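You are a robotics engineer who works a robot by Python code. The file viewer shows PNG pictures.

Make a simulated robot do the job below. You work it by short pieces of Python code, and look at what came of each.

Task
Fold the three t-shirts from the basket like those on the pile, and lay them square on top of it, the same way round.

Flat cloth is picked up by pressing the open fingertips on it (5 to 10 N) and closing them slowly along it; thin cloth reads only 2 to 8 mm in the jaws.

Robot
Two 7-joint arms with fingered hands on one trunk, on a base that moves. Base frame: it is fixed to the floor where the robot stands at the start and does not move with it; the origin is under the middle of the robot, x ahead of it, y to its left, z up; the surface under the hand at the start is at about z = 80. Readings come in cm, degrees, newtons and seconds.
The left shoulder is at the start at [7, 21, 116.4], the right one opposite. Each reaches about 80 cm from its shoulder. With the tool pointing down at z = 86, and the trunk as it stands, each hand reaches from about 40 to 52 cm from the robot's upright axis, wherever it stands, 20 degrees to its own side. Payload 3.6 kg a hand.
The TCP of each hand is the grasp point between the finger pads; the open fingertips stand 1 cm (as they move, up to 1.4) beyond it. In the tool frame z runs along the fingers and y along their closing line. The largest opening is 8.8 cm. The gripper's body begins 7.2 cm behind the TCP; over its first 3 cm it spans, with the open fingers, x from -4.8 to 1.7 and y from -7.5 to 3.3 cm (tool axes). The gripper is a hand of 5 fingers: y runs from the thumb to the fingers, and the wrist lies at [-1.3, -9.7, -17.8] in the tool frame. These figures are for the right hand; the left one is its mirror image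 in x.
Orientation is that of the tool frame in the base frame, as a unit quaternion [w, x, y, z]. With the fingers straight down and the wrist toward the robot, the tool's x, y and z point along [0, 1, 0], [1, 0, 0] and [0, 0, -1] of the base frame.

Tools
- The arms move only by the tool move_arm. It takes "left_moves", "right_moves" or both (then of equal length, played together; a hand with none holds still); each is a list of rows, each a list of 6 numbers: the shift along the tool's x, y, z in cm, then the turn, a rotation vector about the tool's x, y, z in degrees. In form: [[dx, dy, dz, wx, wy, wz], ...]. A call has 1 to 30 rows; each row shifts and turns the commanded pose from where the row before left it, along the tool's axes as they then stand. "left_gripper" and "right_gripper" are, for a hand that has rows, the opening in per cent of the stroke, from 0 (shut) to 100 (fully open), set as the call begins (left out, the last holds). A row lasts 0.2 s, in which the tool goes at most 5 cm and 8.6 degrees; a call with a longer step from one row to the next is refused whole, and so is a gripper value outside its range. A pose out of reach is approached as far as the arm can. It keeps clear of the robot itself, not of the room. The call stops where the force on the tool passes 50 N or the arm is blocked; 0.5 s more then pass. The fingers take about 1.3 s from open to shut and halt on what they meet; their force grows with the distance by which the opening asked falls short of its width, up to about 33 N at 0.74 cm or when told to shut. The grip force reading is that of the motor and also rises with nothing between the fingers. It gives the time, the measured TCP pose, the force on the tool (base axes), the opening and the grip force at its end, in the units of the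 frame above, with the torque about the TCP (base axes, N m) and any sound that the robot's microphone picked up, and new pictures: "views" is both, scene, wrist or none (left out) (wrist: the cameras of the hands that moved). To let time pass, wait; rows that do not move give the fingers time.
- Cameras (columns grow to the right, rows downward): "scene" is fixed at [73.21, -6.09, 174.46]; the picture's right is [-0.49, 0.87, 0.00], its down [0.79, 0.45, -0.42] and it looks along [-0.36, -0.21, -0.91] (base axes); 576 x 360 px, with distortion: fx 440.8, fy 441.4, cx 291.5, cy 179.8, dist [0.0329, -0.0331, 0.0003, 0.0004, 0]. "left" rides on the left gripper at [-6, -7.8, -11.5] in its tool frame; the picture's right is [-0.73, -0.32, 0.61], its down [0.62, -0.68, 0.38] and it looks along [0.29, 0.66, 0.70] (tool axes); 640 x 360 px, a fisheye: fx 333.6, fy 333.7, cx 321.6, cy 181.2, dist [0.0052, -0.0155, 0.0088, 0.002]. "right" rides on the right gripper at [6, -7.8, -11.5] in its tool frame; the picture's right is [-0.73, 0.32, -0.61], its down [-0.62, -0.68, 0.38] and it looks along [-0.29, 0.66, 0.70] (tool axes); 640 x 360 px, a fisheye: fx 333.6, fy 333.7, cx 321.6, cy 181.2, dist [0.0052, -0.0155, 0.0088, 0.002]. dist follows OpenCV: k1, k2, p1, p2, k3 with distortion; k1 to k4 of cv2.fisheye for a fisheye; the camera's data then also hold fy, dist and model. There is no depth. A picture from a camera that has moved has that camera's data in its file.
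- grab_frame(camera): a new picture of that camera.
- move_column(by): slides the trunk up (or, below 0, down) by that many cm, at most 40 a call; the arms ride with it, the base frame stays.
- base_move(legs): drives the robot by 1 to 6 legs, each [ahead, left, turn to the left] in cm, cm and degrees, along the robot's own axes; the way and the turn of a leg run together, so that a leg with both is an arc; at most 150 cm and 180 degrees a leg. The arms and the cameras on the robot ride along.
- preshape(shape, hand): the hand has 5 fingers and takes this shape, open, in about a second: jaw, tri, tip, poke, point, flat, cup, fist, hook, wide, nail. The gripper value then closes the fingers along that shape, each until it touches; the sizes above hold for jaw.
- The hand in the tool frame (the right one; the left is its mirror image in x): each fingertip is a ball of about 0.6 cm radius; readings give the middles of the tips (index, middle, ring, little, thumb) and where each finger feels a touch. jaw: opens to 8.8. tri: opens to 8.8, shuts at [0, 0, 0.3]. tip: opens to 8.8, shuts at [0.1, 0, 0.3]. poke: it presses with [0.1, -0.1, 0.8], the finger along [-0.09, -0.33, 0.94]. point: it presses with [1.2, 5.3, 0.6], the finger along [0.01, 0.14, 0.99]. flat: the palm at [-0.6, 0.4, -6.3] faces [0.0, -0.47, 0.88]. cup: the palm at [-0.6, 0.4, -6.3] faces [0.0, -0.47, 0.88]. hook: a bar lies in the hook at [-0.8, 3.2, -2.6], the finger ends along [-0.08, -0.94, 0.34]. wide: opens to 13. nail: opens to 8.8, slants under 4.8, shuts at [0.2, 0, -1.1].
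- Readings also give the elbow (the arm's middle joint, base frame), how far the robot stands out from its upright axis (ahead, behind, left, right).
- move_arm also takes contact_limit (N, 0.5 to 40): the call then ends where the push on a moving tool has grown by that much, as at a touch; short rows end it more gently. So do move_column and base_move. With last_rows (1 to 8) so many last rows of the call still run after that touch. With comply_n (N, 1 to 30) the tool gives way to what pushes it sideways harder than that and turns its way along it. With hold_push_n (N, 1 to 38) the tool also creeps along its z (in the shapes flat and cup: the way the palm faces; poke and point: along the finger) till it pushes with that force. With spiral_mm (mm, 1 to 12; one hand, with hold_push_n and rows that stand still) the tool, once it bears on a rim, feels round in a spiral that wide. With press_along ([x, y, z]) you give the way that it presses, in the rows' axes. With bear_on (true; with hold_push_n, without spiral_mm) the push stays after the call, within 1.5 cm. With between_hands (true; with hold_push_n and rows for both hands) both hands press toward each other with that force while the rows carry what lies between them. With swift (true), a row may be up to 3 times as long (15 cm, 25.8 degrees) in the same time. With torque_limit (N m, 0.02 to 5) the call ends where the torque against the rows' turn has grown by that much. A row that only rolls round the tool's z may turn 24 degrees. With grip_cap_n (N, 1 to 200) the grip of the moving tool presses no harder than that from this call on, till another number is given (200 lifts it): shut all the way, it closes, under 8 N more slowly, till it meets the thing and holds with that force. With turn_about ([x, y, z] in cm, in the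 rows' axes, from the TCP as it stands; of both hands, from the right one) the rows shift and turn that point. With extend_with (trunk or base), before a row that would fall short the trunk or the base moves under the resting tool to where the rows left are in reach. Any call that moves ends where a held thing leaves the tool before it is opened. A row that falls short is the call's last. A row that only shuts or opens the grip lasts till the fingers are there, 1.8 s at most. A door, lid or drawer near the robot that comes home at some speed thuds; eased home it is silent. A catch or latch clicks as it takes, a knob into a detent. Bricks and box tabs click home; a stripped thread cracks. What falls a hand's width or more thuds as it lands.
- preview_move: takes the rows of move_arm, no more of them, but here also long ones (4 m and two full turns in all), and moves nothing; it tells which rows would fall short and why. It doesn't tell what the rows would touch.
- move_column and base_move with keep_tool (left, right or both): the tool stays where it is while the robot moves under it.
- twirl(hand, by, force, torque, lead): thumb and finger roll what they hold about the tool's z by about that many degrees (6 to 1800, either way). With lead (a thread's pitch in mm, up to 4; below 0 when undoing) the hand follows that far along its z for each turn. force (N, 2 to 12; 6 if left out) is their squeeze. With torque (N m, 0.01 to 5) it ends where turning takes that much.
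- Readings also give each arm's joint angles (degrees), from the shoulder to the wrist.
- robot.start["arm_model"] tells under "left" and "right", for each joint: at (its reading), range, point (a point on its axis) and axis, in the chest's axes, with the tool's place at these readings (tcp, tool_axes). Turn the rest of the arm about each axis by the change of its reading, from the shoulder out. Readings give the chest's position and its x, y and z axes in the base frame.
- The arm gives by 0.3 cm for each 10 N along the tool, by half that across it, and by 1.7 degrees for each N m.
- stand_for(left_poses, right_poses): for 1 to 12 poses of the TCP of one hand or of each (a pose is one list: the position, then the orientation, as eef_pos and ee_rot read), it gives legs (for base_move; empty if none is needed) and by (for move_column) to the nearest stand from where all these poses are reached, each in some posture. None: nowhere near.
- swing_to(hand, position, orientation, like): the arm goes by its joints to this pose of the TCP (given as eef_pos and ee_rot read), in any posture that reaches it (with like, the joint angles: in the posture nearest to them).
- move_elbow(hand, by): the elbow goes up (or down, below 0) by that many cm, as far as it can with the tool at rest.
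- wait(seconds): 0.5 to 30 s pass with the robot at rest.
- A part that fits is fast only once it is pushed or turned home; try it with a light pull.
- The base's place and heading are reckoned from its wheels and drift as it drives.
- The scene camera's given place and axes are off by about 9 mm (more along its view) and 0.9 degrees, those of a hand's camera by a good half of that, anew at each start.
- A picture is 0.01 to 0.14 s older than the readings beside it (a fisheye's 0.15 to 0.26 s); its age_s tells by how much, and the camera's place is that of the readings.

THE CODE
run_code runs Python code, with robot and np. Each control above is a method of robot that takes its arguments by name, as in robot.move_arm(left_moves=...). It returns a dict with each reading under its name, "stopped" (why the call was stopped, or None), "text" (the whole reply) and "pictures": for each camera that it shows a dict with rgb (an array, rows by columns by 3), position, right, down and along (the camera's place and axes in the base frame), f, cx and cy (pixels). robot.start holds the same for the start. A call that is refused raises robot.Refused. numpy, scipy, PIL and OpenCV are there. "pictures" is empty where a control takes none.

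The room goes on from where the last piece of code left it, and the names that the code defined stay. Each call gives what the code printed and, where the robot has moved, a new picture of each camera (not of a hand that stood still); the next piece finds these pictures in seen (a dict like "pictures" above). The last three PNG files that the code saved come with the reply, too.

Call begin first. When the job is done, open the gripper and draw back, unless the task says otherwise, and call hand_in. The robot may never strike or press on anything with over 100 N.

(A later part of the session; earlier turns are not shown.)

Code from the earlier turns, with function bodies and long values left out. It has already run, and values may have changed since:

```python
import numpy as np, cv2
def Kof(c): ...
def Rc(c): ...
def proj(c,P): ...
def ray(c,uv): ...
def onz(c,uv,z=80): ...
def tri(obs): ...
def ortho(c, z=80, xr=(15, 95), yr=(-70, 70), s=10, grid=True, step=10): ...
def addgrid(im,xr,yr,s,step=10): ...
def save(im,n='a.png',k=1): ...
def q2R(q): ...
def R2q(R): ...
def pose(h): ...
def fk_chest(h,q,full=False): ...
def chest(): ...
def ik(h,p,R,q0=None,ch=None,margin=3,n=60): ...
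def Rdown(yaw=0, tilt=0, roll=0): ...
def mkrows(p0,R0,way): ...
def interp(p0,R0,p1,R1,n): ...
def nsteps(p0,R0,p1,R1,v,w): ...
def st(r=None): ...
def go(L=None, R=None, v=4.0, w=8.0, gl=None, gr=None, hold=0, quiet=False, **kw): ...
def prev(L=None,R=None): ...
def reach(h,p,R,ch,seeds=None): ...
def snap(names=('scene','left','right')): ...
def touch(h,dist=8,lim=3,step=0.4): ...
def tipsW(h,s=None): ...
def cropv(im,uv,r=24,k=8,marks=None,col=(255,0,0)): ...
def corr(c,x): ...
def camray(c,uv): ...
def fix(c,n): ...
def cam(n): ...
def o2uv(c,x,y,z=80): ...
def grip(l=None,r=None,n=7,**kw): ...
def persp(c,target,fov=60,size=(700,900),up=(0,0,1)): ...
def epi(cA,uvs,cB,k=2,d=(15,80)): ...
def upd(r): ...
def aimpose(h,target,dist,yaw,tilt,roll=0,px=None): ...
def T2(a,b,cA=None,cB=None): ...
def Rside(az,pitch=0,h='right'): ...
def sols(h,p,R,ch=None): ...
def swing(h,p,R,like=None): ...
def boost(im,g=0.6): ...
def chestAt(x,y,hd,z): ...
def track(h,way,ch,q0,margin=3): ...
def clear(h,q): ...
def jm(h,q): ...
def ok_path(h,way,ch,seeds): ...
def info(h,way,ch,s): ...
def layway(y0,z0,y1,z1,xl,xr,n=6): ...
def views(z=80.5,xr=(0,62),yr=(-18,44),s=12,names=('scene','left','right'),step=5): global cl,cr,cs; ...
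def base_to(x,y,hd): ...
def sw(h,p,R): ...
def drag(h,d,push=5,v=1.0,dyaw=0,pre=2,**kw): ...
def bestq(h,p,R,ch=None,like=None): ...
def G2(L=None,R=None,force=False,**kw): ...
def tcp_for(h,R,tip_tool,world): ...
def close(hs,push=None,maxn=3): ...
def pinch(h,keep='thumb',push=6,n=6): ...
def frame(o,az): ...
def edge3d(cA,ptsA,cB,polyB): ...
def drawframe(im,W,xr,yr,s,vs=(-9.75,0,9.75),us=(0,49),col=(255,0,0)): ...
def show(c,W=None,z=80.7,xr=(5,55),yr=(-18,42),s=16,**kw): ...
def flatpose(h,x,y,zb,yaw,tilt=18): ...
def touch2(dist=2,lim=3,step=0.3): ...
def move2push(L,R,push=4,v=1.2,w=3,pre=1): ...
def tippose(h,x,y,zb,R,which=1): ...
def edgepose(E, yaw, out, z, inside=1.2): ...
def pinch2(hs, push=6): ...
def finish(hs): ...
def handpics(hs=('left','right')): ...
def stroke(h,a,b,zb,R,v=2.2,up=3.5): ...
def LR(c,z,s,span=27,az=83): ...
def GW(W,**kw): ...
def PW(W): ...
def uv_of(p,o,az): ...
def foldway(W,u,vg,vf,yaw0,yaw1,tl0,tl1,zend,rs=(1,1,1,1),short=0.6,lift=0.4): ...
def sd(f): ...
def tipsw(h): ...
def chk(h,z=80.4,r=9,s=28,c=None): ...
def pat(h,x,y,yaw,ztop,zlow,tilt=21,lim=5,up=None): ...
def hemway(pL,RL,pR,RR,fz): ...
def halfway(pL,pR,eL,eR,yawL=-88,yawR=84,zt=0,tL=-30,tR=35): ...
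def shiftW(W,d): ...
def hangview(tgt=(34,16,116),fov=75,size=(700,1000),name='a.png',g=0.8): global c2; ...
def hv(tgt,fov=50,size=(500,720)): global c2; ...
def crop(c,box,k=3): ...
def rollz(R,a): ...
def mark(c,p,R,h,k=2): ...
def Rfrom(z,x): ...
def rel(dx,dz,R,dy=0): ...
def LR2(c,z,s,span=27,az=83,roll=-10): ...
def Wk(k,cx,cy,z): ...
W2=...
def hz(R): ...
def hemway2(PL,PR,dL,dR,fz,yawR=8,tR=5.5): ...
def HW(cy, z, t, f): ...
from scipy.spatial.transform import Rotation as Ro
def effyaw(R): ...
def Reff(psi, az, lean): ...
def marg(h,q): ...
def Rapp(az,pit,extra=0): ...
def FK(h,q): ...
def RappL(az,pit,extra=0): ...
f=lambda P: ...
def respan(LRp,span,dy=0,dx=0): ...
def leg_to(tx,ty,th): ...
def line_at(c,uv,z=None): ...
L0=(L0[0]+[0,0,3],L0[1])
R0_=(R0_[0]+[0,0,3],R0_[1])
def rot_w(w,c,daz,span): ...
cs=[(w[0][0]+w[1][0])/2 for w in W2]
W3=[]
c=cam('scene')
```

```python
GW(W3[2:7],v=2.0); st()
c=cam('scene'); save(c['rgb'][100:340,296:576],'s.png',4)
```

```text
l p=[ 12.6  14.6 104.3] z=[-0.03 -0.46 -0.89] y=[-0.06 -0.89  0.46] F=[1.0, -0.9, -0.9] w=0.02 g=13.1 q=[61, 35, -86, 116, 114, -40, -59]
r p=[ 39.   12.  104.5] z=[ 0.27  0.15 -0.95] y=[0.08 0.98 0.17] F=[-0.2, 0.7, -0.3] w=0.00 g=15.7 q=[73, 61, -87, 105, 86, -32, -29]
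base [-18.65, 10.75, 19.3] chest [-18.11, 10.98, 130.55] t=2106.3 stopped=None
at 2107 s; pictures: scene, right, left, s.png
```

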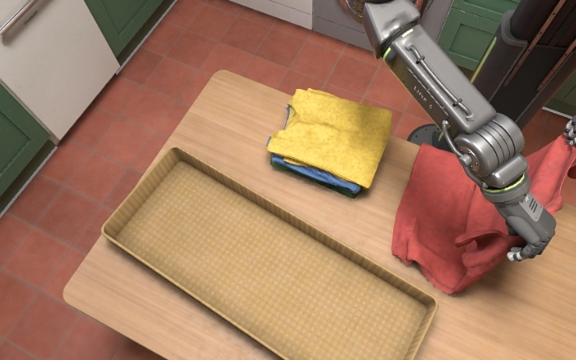

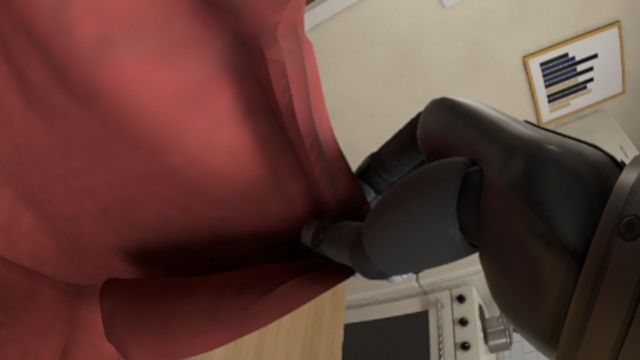

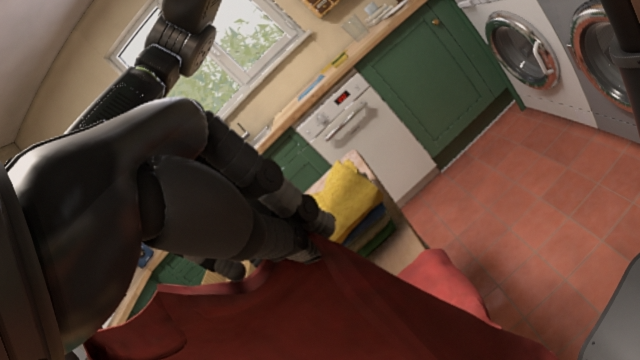

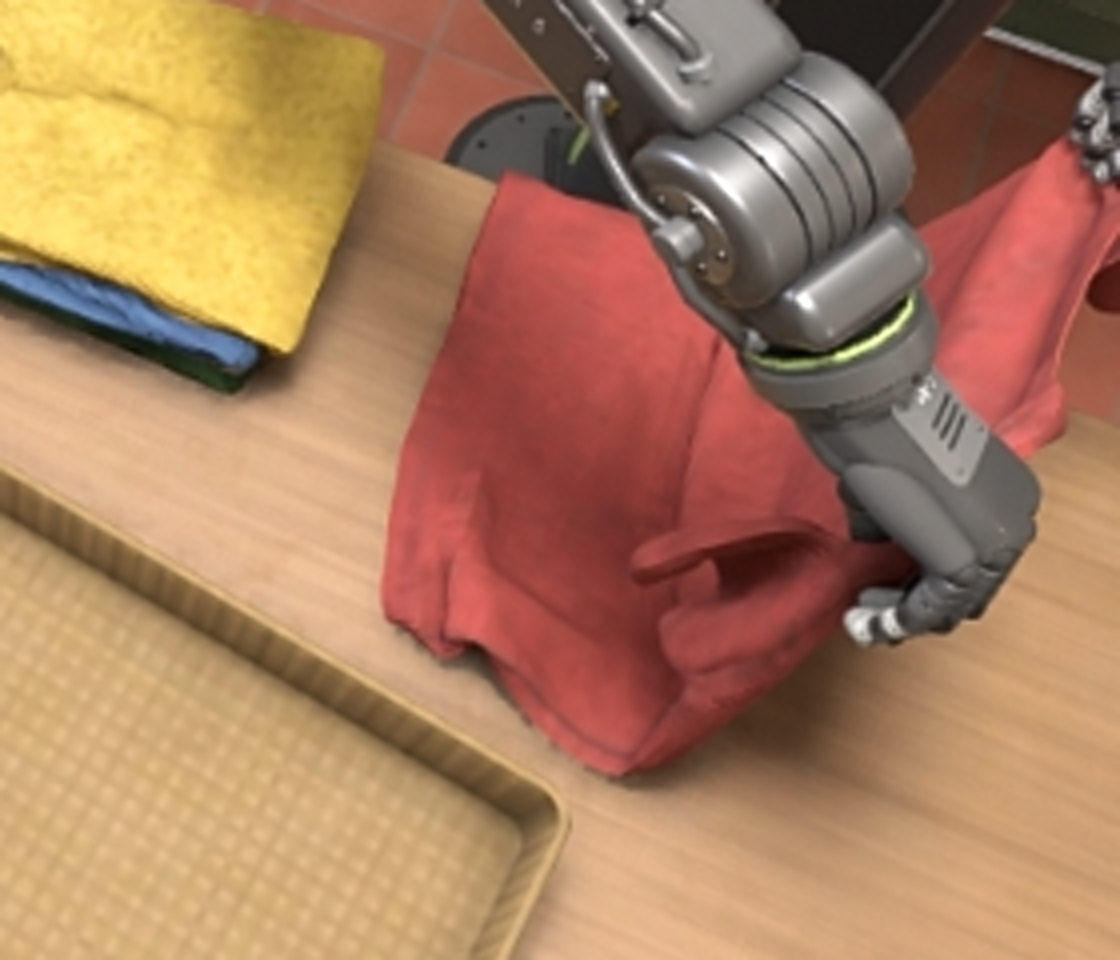

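```python
cs_=[cam('scene') for _ in range(4)]
c=dict(cs_[0]); c['rgb']=np.mean([x['rgb'].astype(float) for x in cs_],0).astype(np.uint8)
save(boost(c['rgb'][130:305,375:490],.6),'s.png',6)
save(show(c,None,80.7,xr=(5,52),yr=(-18,25),s=20),'a.png')
```

```text
at 2107 s; pictures: s.png, a.png
```

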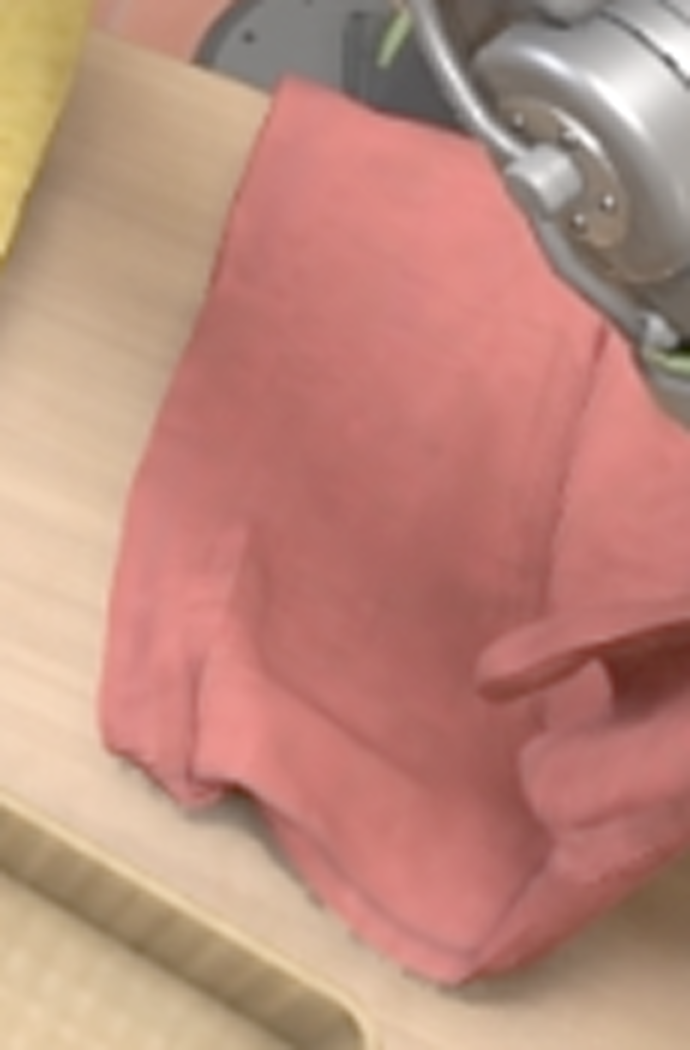

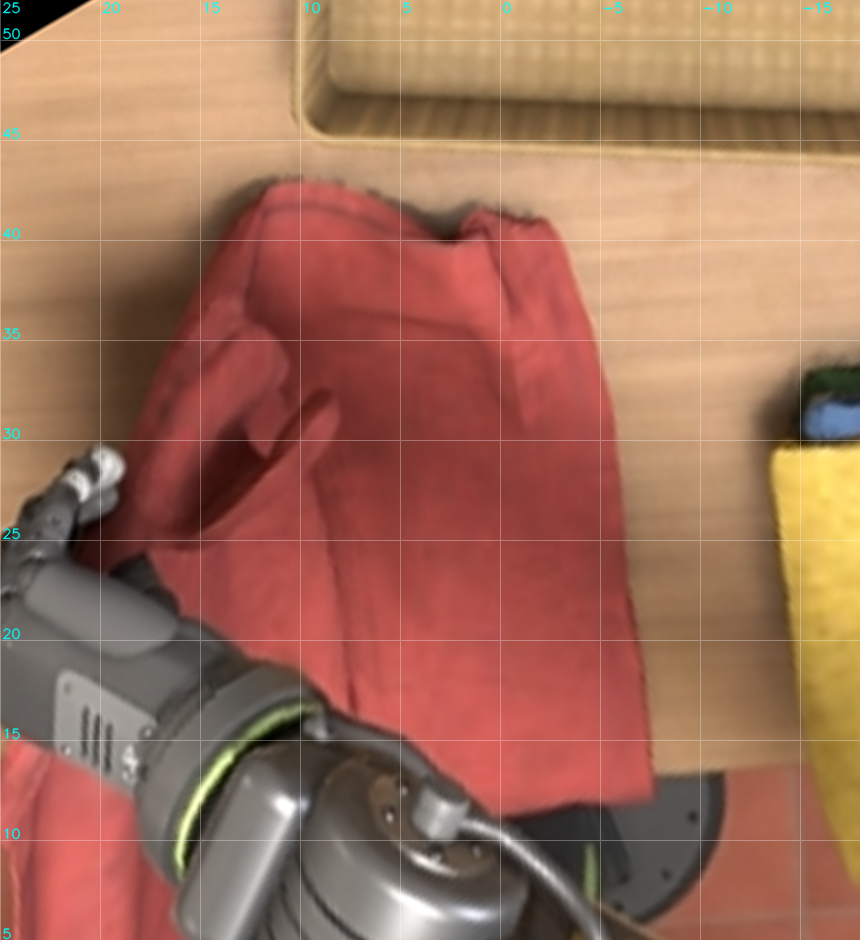

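```python
ims=[]
for k,dy in ((5,2),(4,1.5),(3,1.5)):
    w=respan(W3[k],26.3,dy); GW([w],v=2.0)
    c=cam('scene'); ims.append(boost(c['rgb'][130:290,360:480],.6))
save(np.hstack(ims),'s.png',4.4); st()
```

```text
l p=[ 1.160e+01 -1.000e-01  1.223e+02] z=[-0.06 -0.66 -0.75] y=[-0.07 -0.75  0.66] F=[1.6, -0.3, -0.7] w=0.02 g=12.4 q=[80, 13, -82, 118, 112, -24, -30]
r p=[ 37.8  -2.5 122.4] z=[ 0.29  0.27 -0.92] y=[0.08 0.95 0.31] F=[-0.7, -0.2, -0.8] w=0.00 g=16.5 q=[83, 87, -72, 110, 124, -51, -54]
base [-18.65, 10.75, 19.3] chest [-18.09, 10.76, 130.28] t=2112.2 stopped=None
at 2112 s; pictures: scene, right, left, s.png
```

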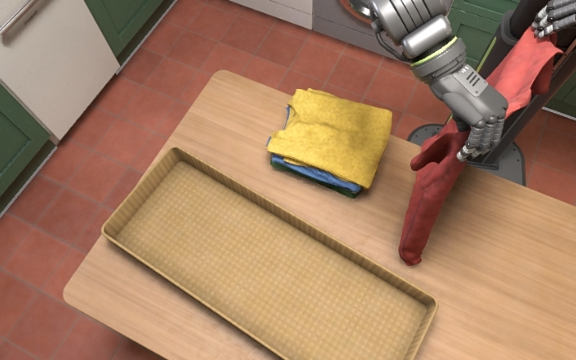

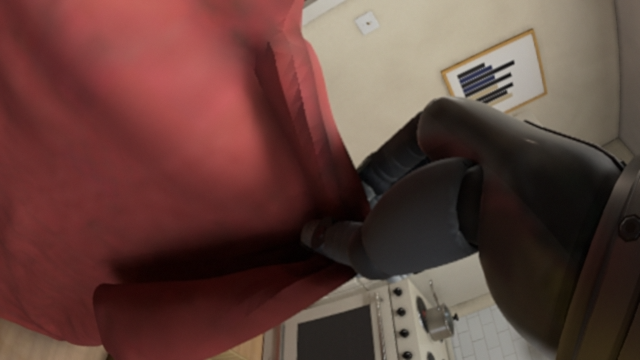

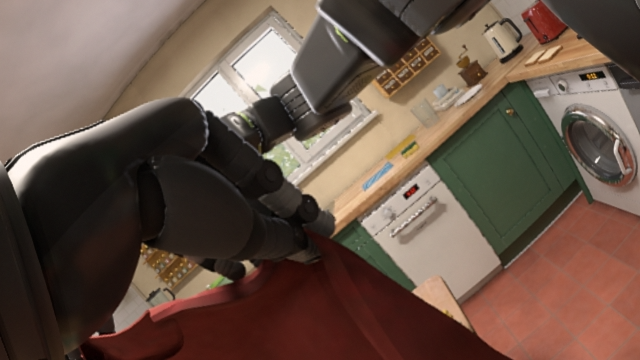

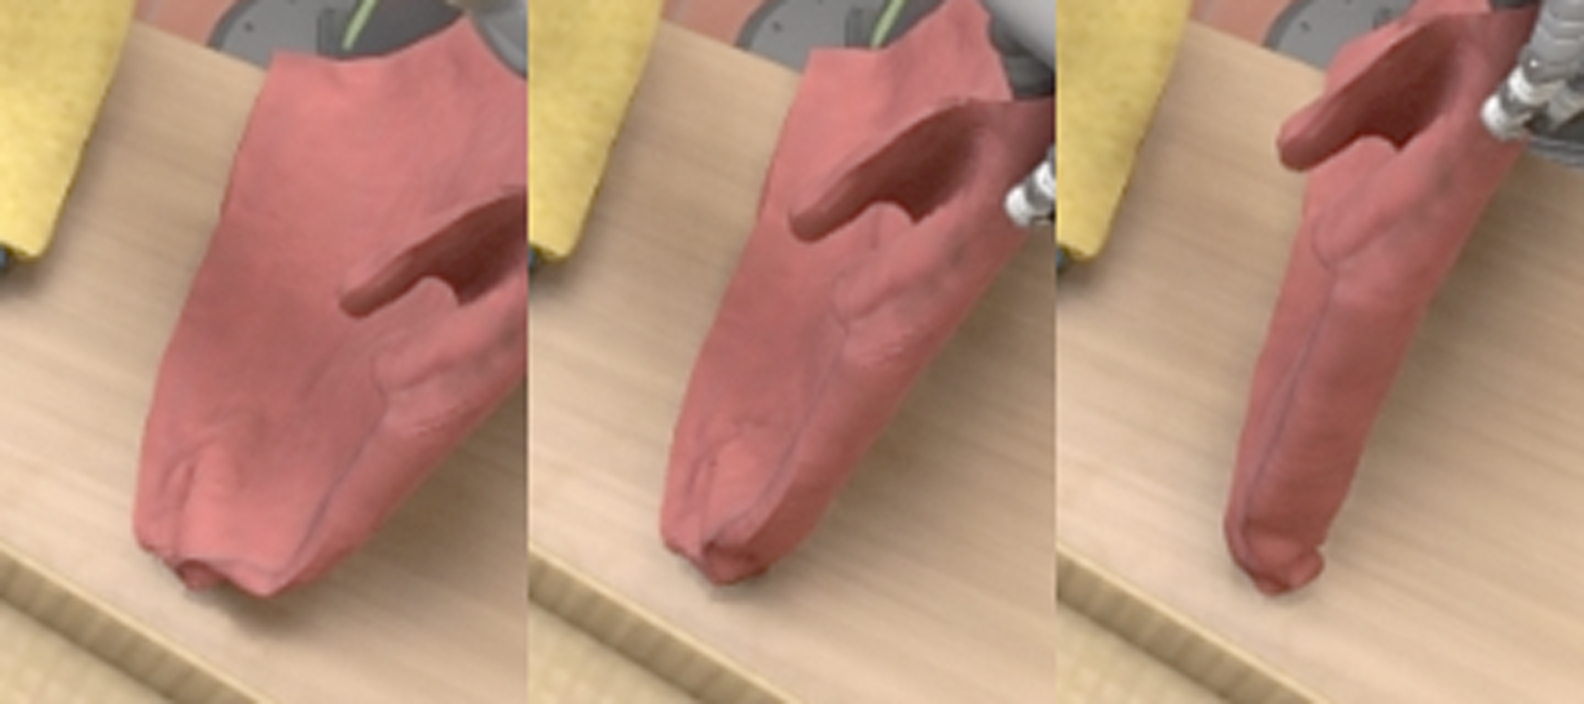

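```python
def Wc(k,y,z,x=None):
    w=W3[k]; c=(w[0][0]+w[1][0])/2; return rot_w(w,(c[0] if x is None else x,y,z),0,26.3)
GW([Wc(3,-1.3,126.5),Wc(1,-9.0,126.5)],v=1.5); upd(robot.wait(seconds=2))
ims=[boost(cam('scene')['rgb'][130:290,350:470],.6)]
GW([Wc(1,-9.0,125)],v=0.5); upd(robot.wait(seconds=0.5)); ims.append(boost(cam('scene')['rgb'][130:290,350:470],.6))
GW([Wc(1,-9.0,124.3)],v=0.5); upd(robot.wait(seconds=0.5)); ims.append(boost(cam('scene')['rgb'][130:290,350:470],.6))
save(np.hstack(ims),'s.png',4.4); st()
```

```text
l p=[ 11.1  -7.6 124.2] z=[-0.07 -0.69 -0.72] y=[-0.07 -0.72  0.69] F=[1.7, -0.5, -0.3] w=0.02 g=12.7 q=[83, 0, -85, 110, 108, -17, -23]
r p=[ 37.4 -10.3 124.4] z=[ 0.29  0.29 -0.91] y=[0.1  0.94 0.33] F=[-1.6, -0.3, -1.0] w=0.00 g=16.2 q=[83, 95, -70, 103, 134, -60, -66]
base [-18.65, 10.75, 19.3] chest [-18.1, 10.57, 130.55] t=2122.6 stopped=None
at 2123 s; pictures: scene, right, left, s.png
```

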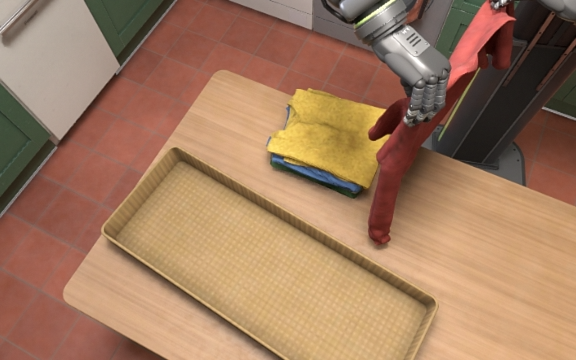

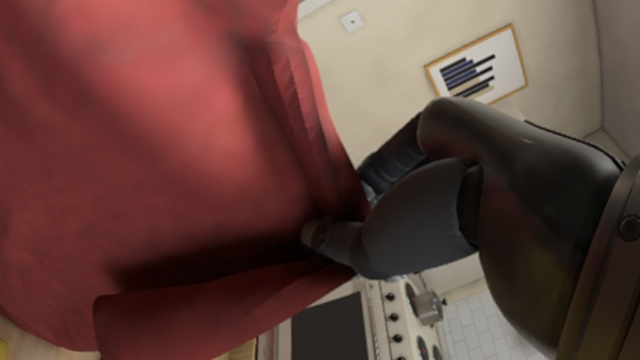

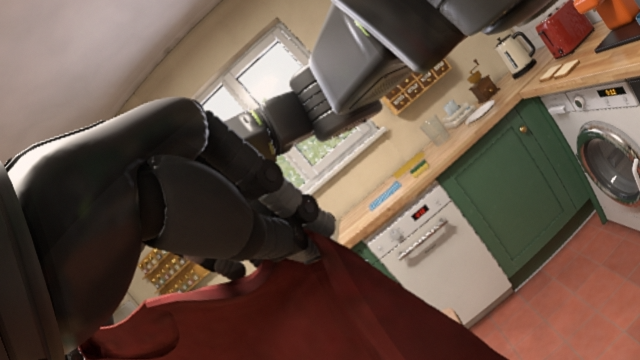

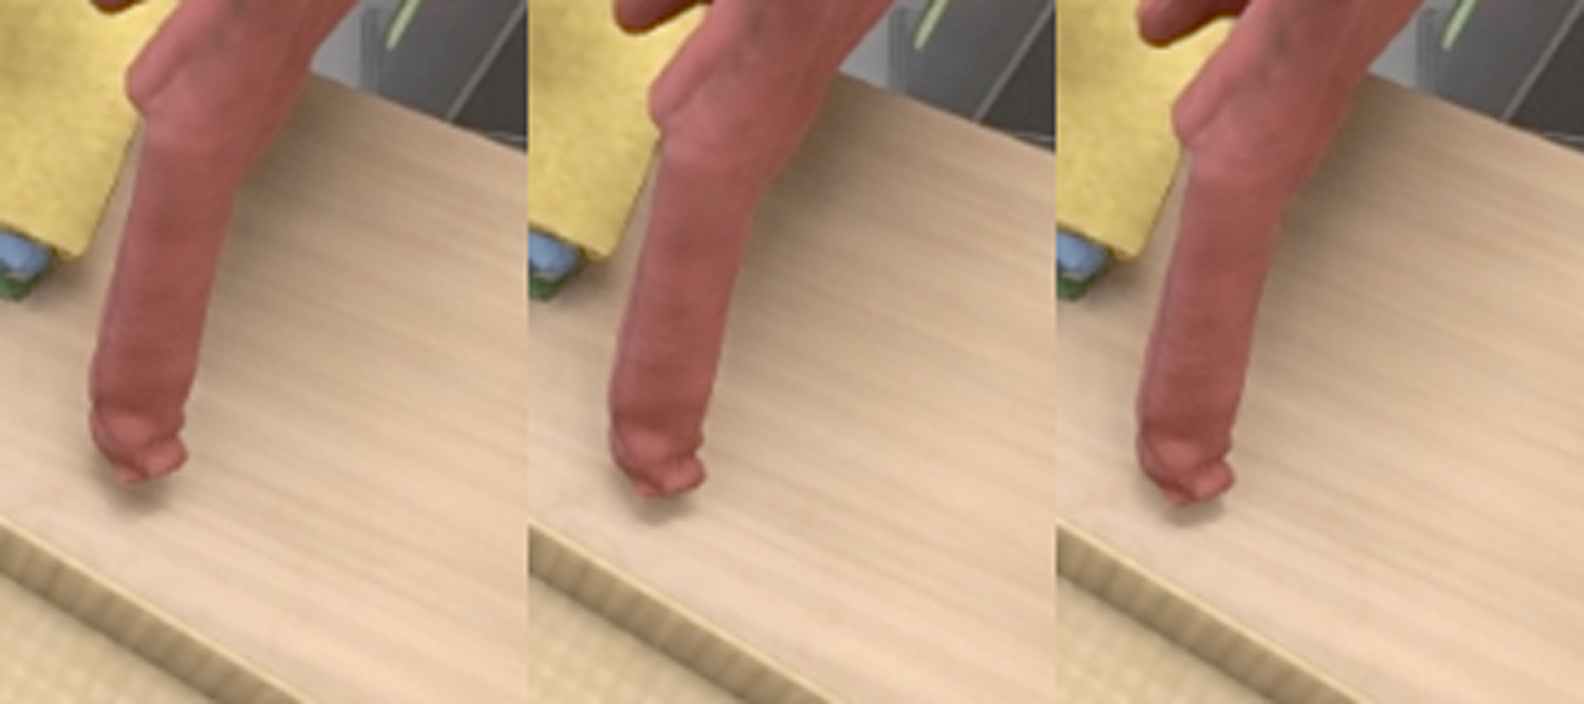

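```python
ims=[]
for k,y,z in ((2,-5,123.2),(3,-1,122.2),(3,3,121.0)):
    GW([Wc(k,y,z)],v=1.0); ims.append(boost(cam('scene')['rgb'][130:290,360:480],.6))
save(np.hstack(ims),'s.png',4.4); st()
```

```text
l p=[ 11.8   4.1 121. ] z=[-0.06 -0.66 -0.75] y=[-0.07 -0.75  0.66] F=[0.9, -0.9, -1.0] w=0.02 g=12.7 q=[74, 21, -80, 120, 117, -29, -38]
r p=[ 37.6   1.8 121. ] z=[ 0.28  0.27 -0.92] y=[0.09 0.95 0.3 ] F=[-1.4, -0.3, -1.0] w=0.00 g=15.6 q=[82, 82, -74, 113, 116, -46, -46]
base [-18.65, 10.75, 19.3] chest [-18.03, 10.84, 130.71] t=2127.8 stopped=None
at 2128 s; pictures: scene, right, left, s.png
```

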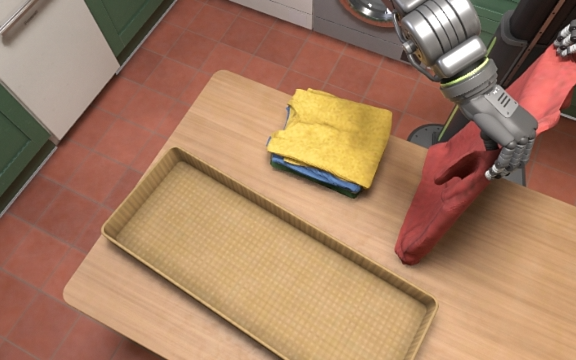

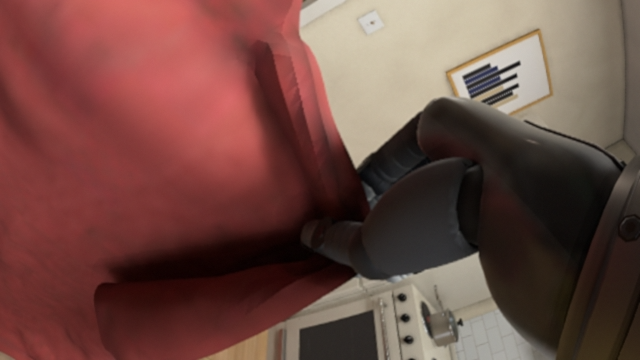

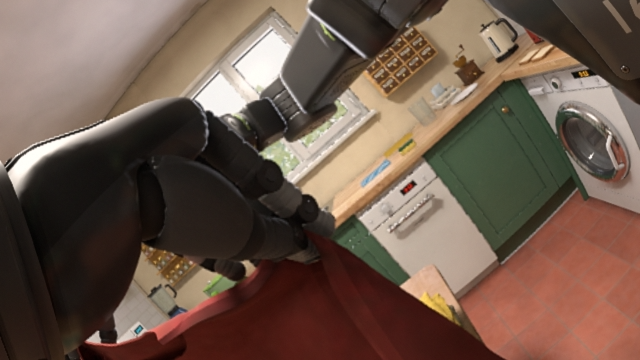

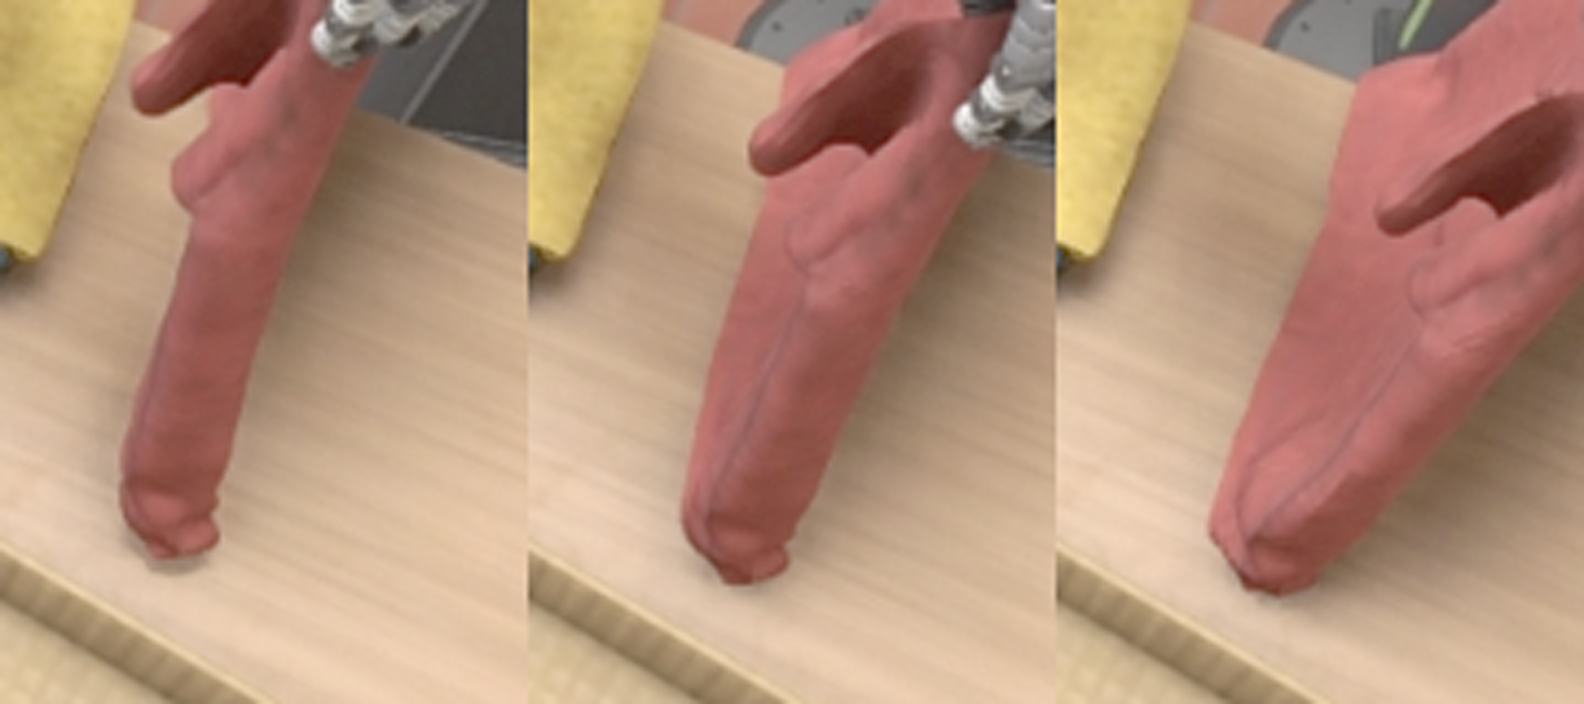

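```python
GW([Wc(5,7.5,117),Wc(6,18.5,104.5)],v=2.0)
r=upd(robot.move_column(by=-7,keep_tool='both'))
pth=[Wc(7,28,94),Wc(8,35,86),Wc(9,37.8,82.8)]
print(prev(L=[w[0] for w in pth],R=[w[1] for w in pth]).split('\n')[0])
GW(pth,v=2.0); st()
c=cam('scene'); save(show(c,None,80.7,xr=(5,52),yr=(-18,40),s=18),'a.png')
```

```text
every row is in reach
l p=[14.  38.6 82.7] z=[-0.01 -0.18 -0.98] y=[-0.05 -0.98  0.18] F=[1.0, -0.8, -0.3] w=0.02 g=12.8 q=[52, 51, -83, 91, 117, -60, -93]
r p=[40.  36.9 82.6] z=[ 0.26 -0.02 -0.97] y=[ 0.05  1.   -0.01] F=[-0.8, -0.2, 0.3] w=0.00 g=15.8 q=[66, 2, -92, 42, 81, -32, -33]
base [-18.65, 10.75, 19.3] chest [-18.11, 11.2, 123.46] t=2140.1 stopped=None
at 2140 s; pictures: scene, right, left, a.png
```

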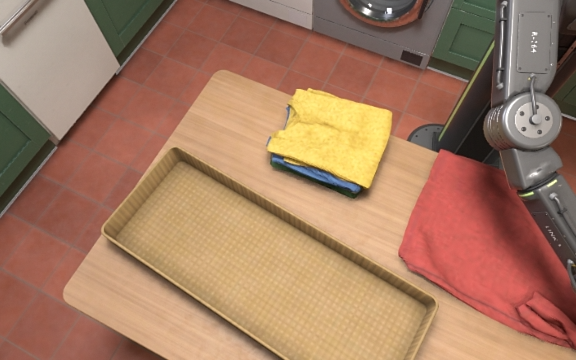

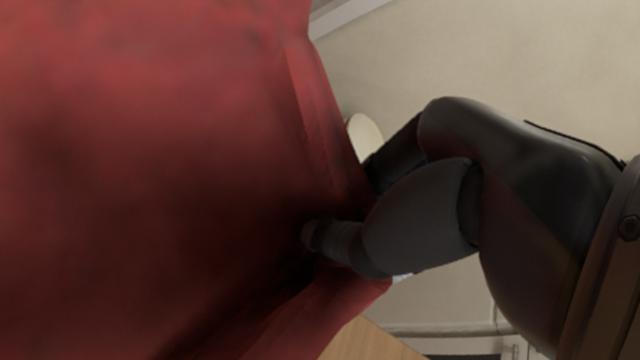

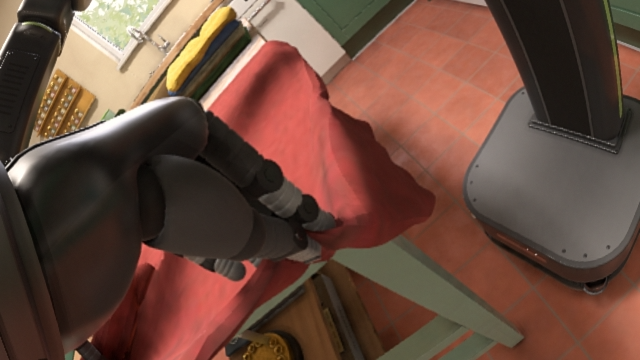

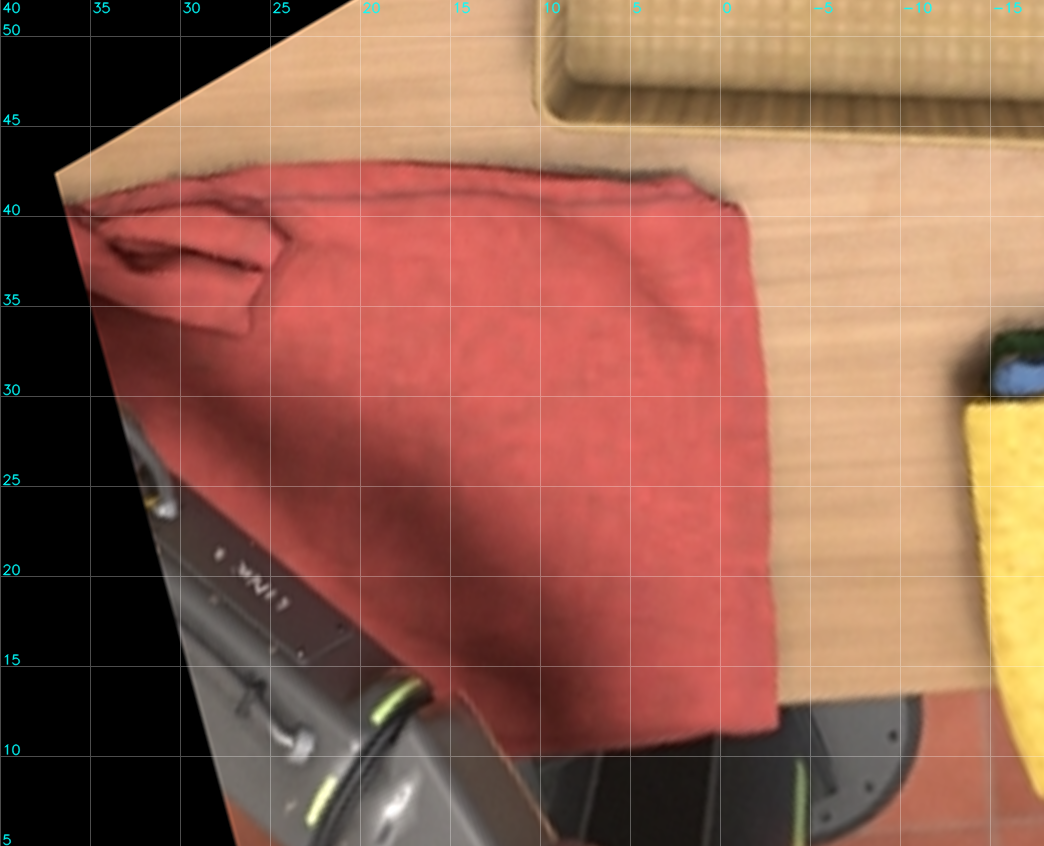

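```python
GW([Wc(9,39.3,82.0)],v=0.8); st()
grip(30,30,n=5)
pl,Rl=pose('left'); pr,Rr=pose('right')
G2(L=[(pl+[0,1.5,0.5],Rl),(pl+[0,2,8],Rl)],R=[(pr+[0,1.0,0.5],Rr),(pr+[-1,1,8],Rr)],v=2)
r=upd(robot.move_column(by=5)); st()
c=cam('scene'); save(show(c,None,80.7,xr=(5,52),yr=(-18,40),s=18),'a.png')
```

```text
l p=[14.  40.2 82. ] z=[-0.01 -0.17 -0.99] y=[-0.07 -0.98  0.17] F=[1.3, -0.7, 0.9] w=0.02 g=12.7 q=[52, 50, -83, 87, 118, -62, -96]
r p=[40.4 38.5 82.1] z=[ 0.26 -0.02 -0.97] y=[ 0.06  1.   -0.  ] F=[-1.0, -0.2, 0.2] w=0.00 g=16.2 q=[64, -4, -89, 31, 85, -31, -42]
base [-18.65, 10.75, 19.3] chest [-18.11, 11.21, 123.46] t=2142.1 stopped=None
l p=[14.  42.2 95. ] z=[-0.01 -0.17 -0.99] y=[-0.07 -0.98  0.17] F=[-1.1, 0.8, -0.3] w=2.60 g=0.1 q=[60, 58, -81, 96, 121, -68, -90]
r p=[39.2 39.6 95.1] z=[ 0.26 -0.01 -0.97] y=[0.06 1.   0.  ] F=[0.1, 0.2, -0.1] w=2.70 g=0.0 q=[75, 3, -95, 52, 79, -36, -20]
base [-18.65, 10.75, 19.3] chest [-18.08, 11.12, 128.49] t=2146.8 stopped=None
at 2147 s; pictures: scene, right, left, a.png
```

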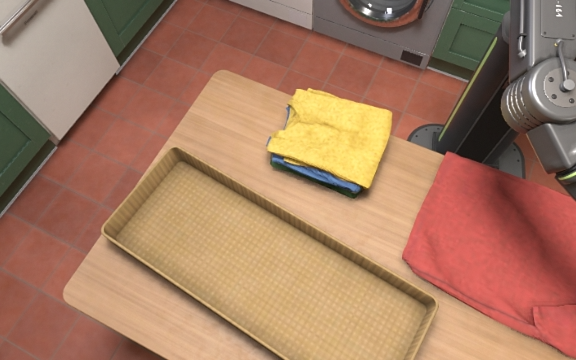

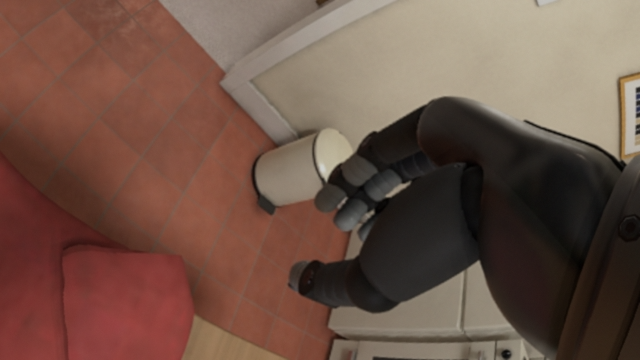

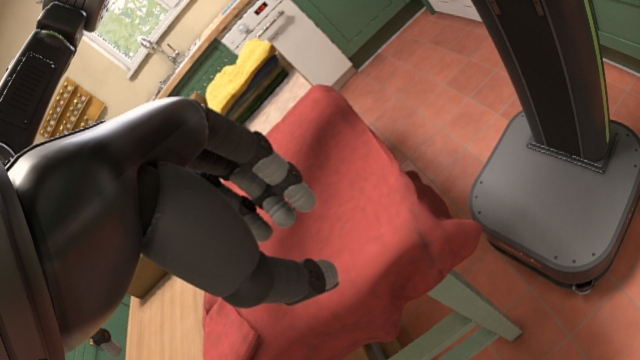

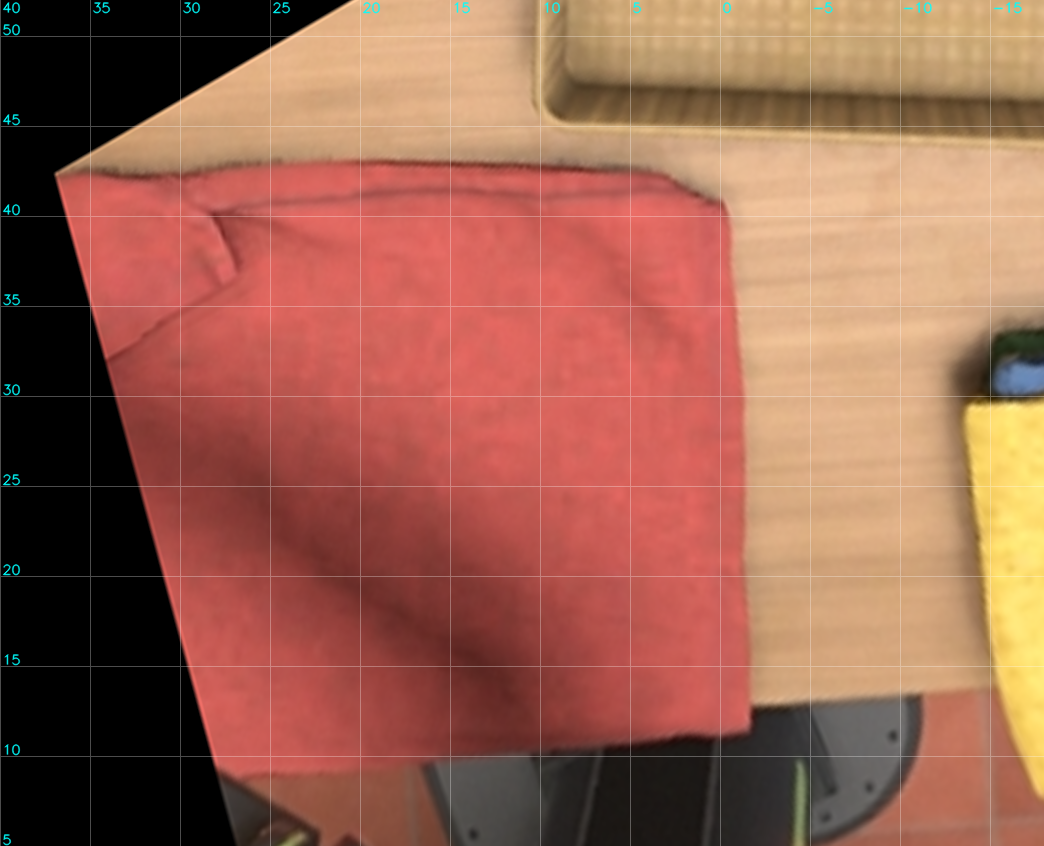

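```python
pr,Rr=pose('right')
p,R=aimpose('right',(28,0,81),27,60,25); p[2]=max(p[2],96); print(p)
G2(R=[((36,15,100),Rdown(75,10)),(p,R)]); st()
cr=cam('right'); save(show(cr,None,80.7,xr=(5,52),yr=(-12,40),s=20),'a.png')
pv=persp(cr,(28,-1,80.5),fov=50,size=(1400,700)); save(boost(pv['rgb'],.6),'b.png')
```

```text
[ 27.91497994 -11.13727886  96.        ]
l p=[14.1 42.1 95.1] z=[-0.01 -0.17 -0.99] y=[-0.07 -0.98  0.17] F=[0.4, -0.9, -0.4] w=2.60 g=0.2 q=[60, 57, -81, 96, 121, -68, -90]
r p=[ 28.  -11.3  96. ] z=[ 0.21  0.36 -0.91] y=[0.45 0.79 0.42] F=[0.1, 0.1, -0.3] w=2.69 g=0.0 q=[-43, 49, 30, 113, 111, -44, -69]
base [-18.65, 10.75, 19.3] chest [-18.21, 10.89, 128.47] t=2151.8 stopped=None
at 2152 s; pictures: scene, right, a.png, b.png
```

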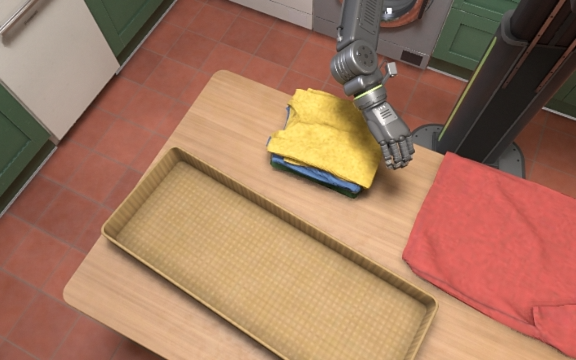

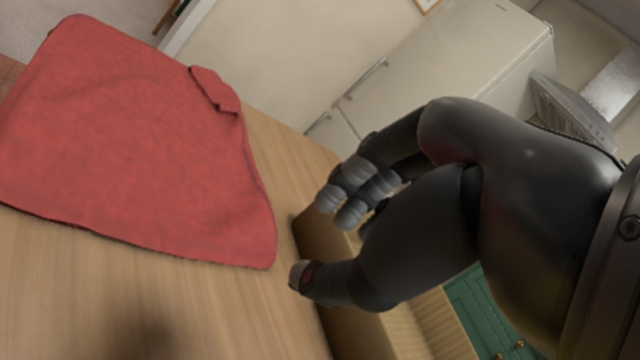

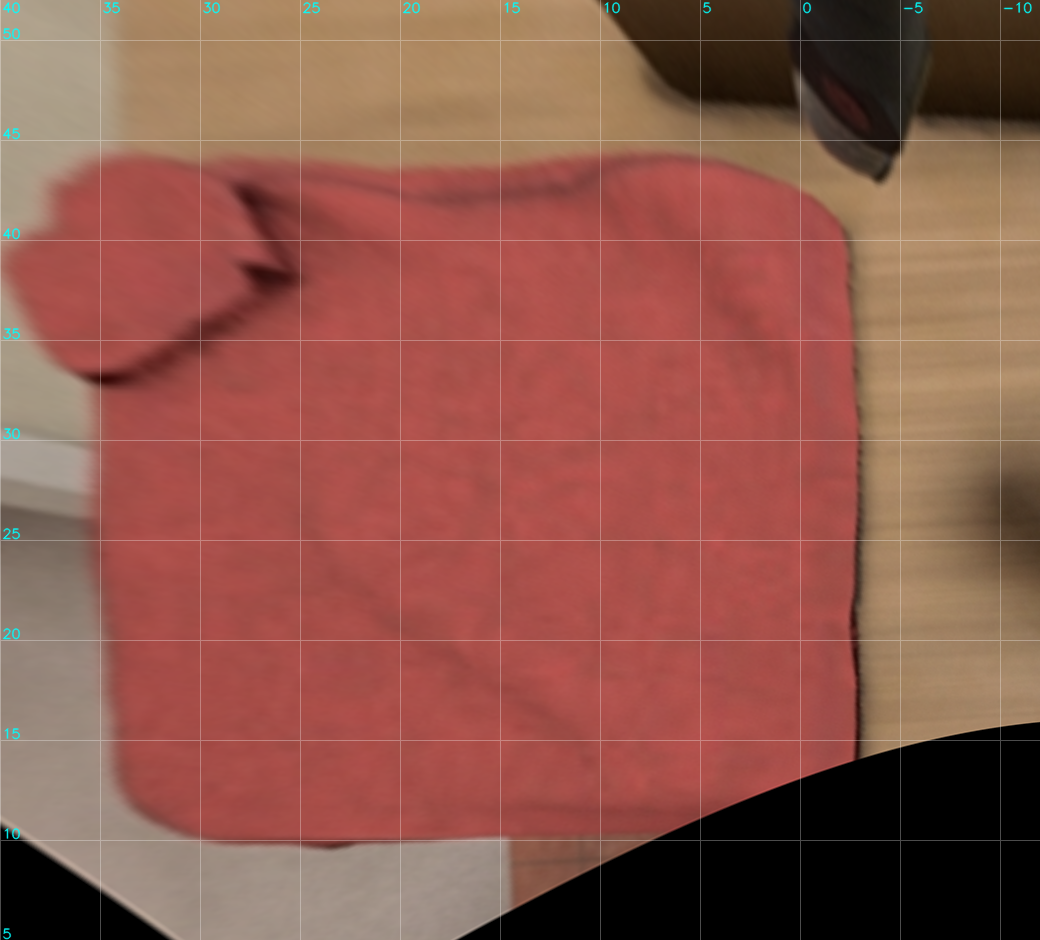

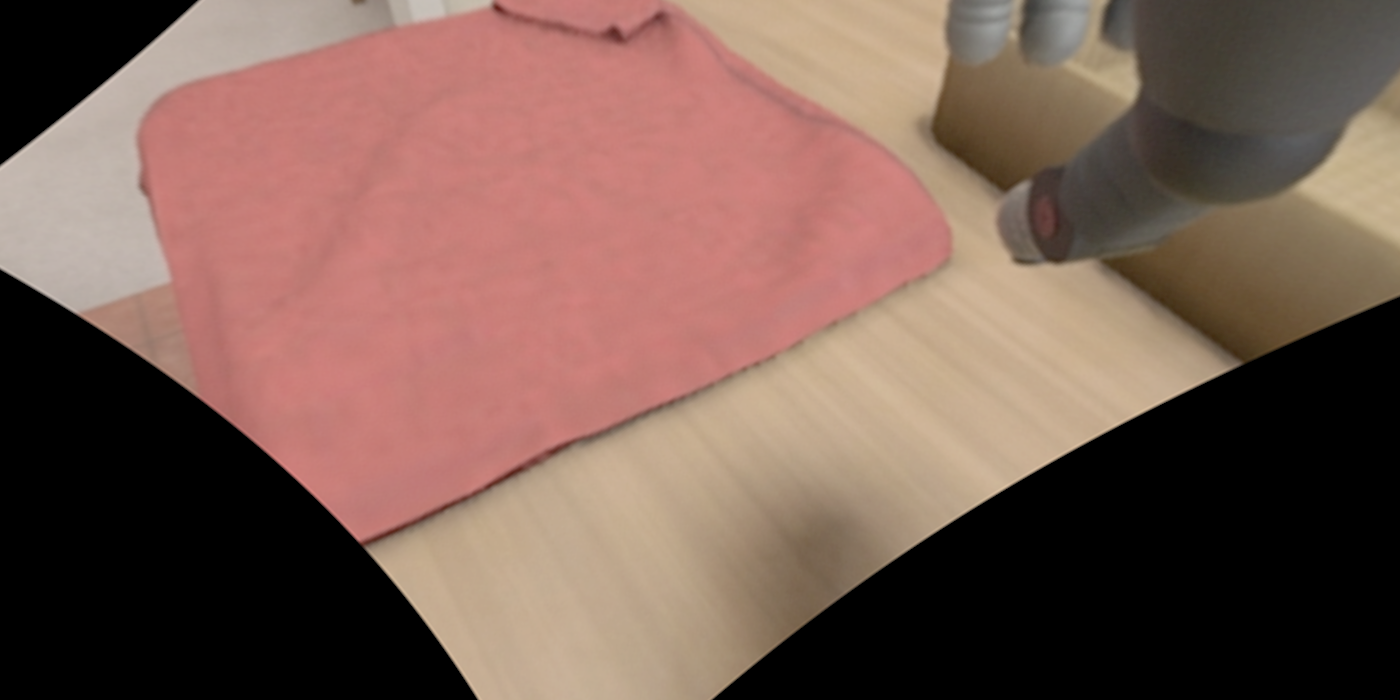

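```python
G2(L=((18,40,101),Rdown(-60,15)),R=((26,-2,99),Rdown(30,15)))
base_to(-17,10,-3); st()
```

```text
l p=[ 28.   23.7 100.8] z=[ 0.03 -0.26 -0.97] y=[ 0.12 -0.96  0.26] F=[0.0, 0.8, 0.8] w=2.60 g=0.2 q=[60, 66, -78, 110, 116, -42, -57]
r p=[ 19.3 -18.4  99.1] z=[ 0.25  0.04 -0.97] y=[0.96 0.12 0.26] F=[-0.2, -0.2, -0.7] w=2.69 g=0.0 q=[-30, 38, 13, 143, 29, -58, 16]
base [-17.08, 10.2, -3.2] chest [-16.6, 10.22, 128.48] t=2155.9 stopped=None
at 2156 s; pictures: scene, right, left
```

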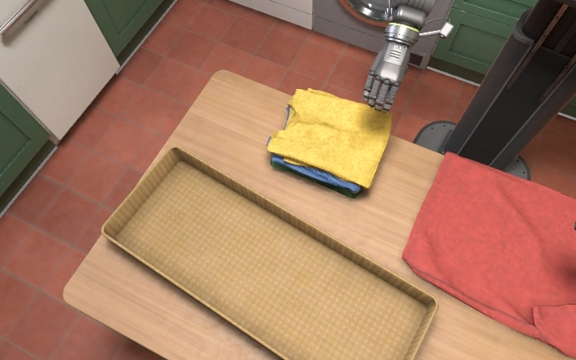

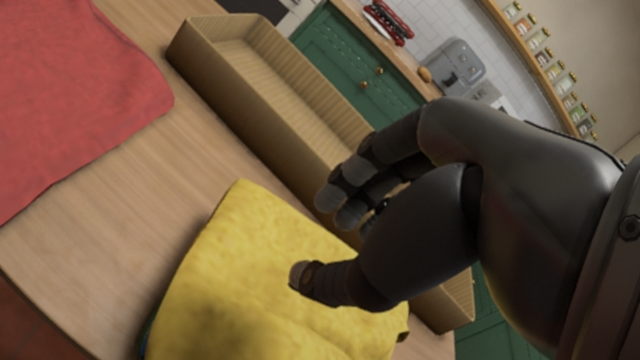

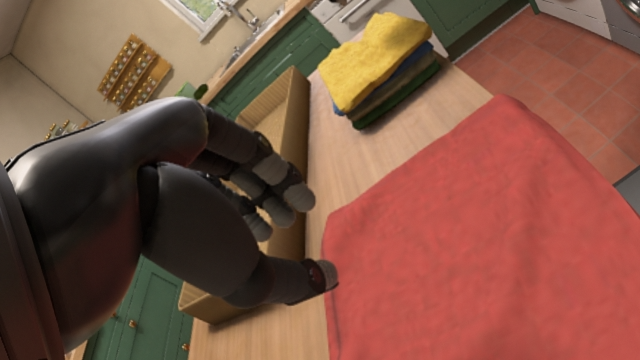

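```python
G2(L=((26,32,100),Rdown(-45,15)),R=[((24,-2,96),Rdown(2,8)),((25,2.5,85),Rdown(0,1.2))],gr=100)
touch('right',dist=4.5,lim=3,step=0.3); st()
drag('right',(-0.9,-4.5),push=5,v=0.7); 
a=show(cam('scene'),None,80.7,xr=(5,52),yr=(-18,40),s=13)
drag('right',(-0.8,-4.2),push=5,v=0.7,pre=0); st()
b=show(cam('scene'),None,80.7,xr=(5,52),yr=(-18,40),s=13)
save(np.hstack([a,b]),'a.png')
```

```text
l p=[ 25.9  31.8 100. ] z=[ 0.18 -0.19 -0.97] y=[ 0.68 -0.68  0.26] F=[-0.4, 0.3, -0.5] w=2.60 g=0.2 q=[54, 86, -83, 128, 60, -18, 12]
r p=[25.   2.5 81. ] z=[ 0.02  0.   -1.  ] y=[1.   0.01 0.02] F=[0.1, 0.3, 1.2] w=8.07 g=0.0 q=[-1, 12, -37, 104, -14, -66, 39]
base [-17.07, 10.2, -3.2] chest [-16.57, 10.32, 128.46] t=2162.8 stopped=stopped in row 15 (right hand): the force on the tool changed by as much as was asked; the commanded pose now lies on the row's line, as far along as the tool got
l p=[ 25.9  31.8 100. ] z=[ 0.18 -0.19 -0.97] y=[ 0.68 -0.68  0.26] F=[-0.8, -0.2, 0.2] w=2.60 g=0.0 q=[54, 86, -83, 128, 60, -18, 12]
r p=[23.4 -6.1 80.9] z=[ 0.02  0.   -1.  ] y=[1.   0.   0.02] F=[0.3, 1.6, 6.1] w=7.64 g=0.1 q=[-6, 24, -30, 111, -4, -61, 37]
base [-17.07, 10.2, -3.2] chest [-16.7, 10.24, 128.45] t=2167.7 stopped=None
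at 2168 s; pictures: scene, right, left, a.png
```

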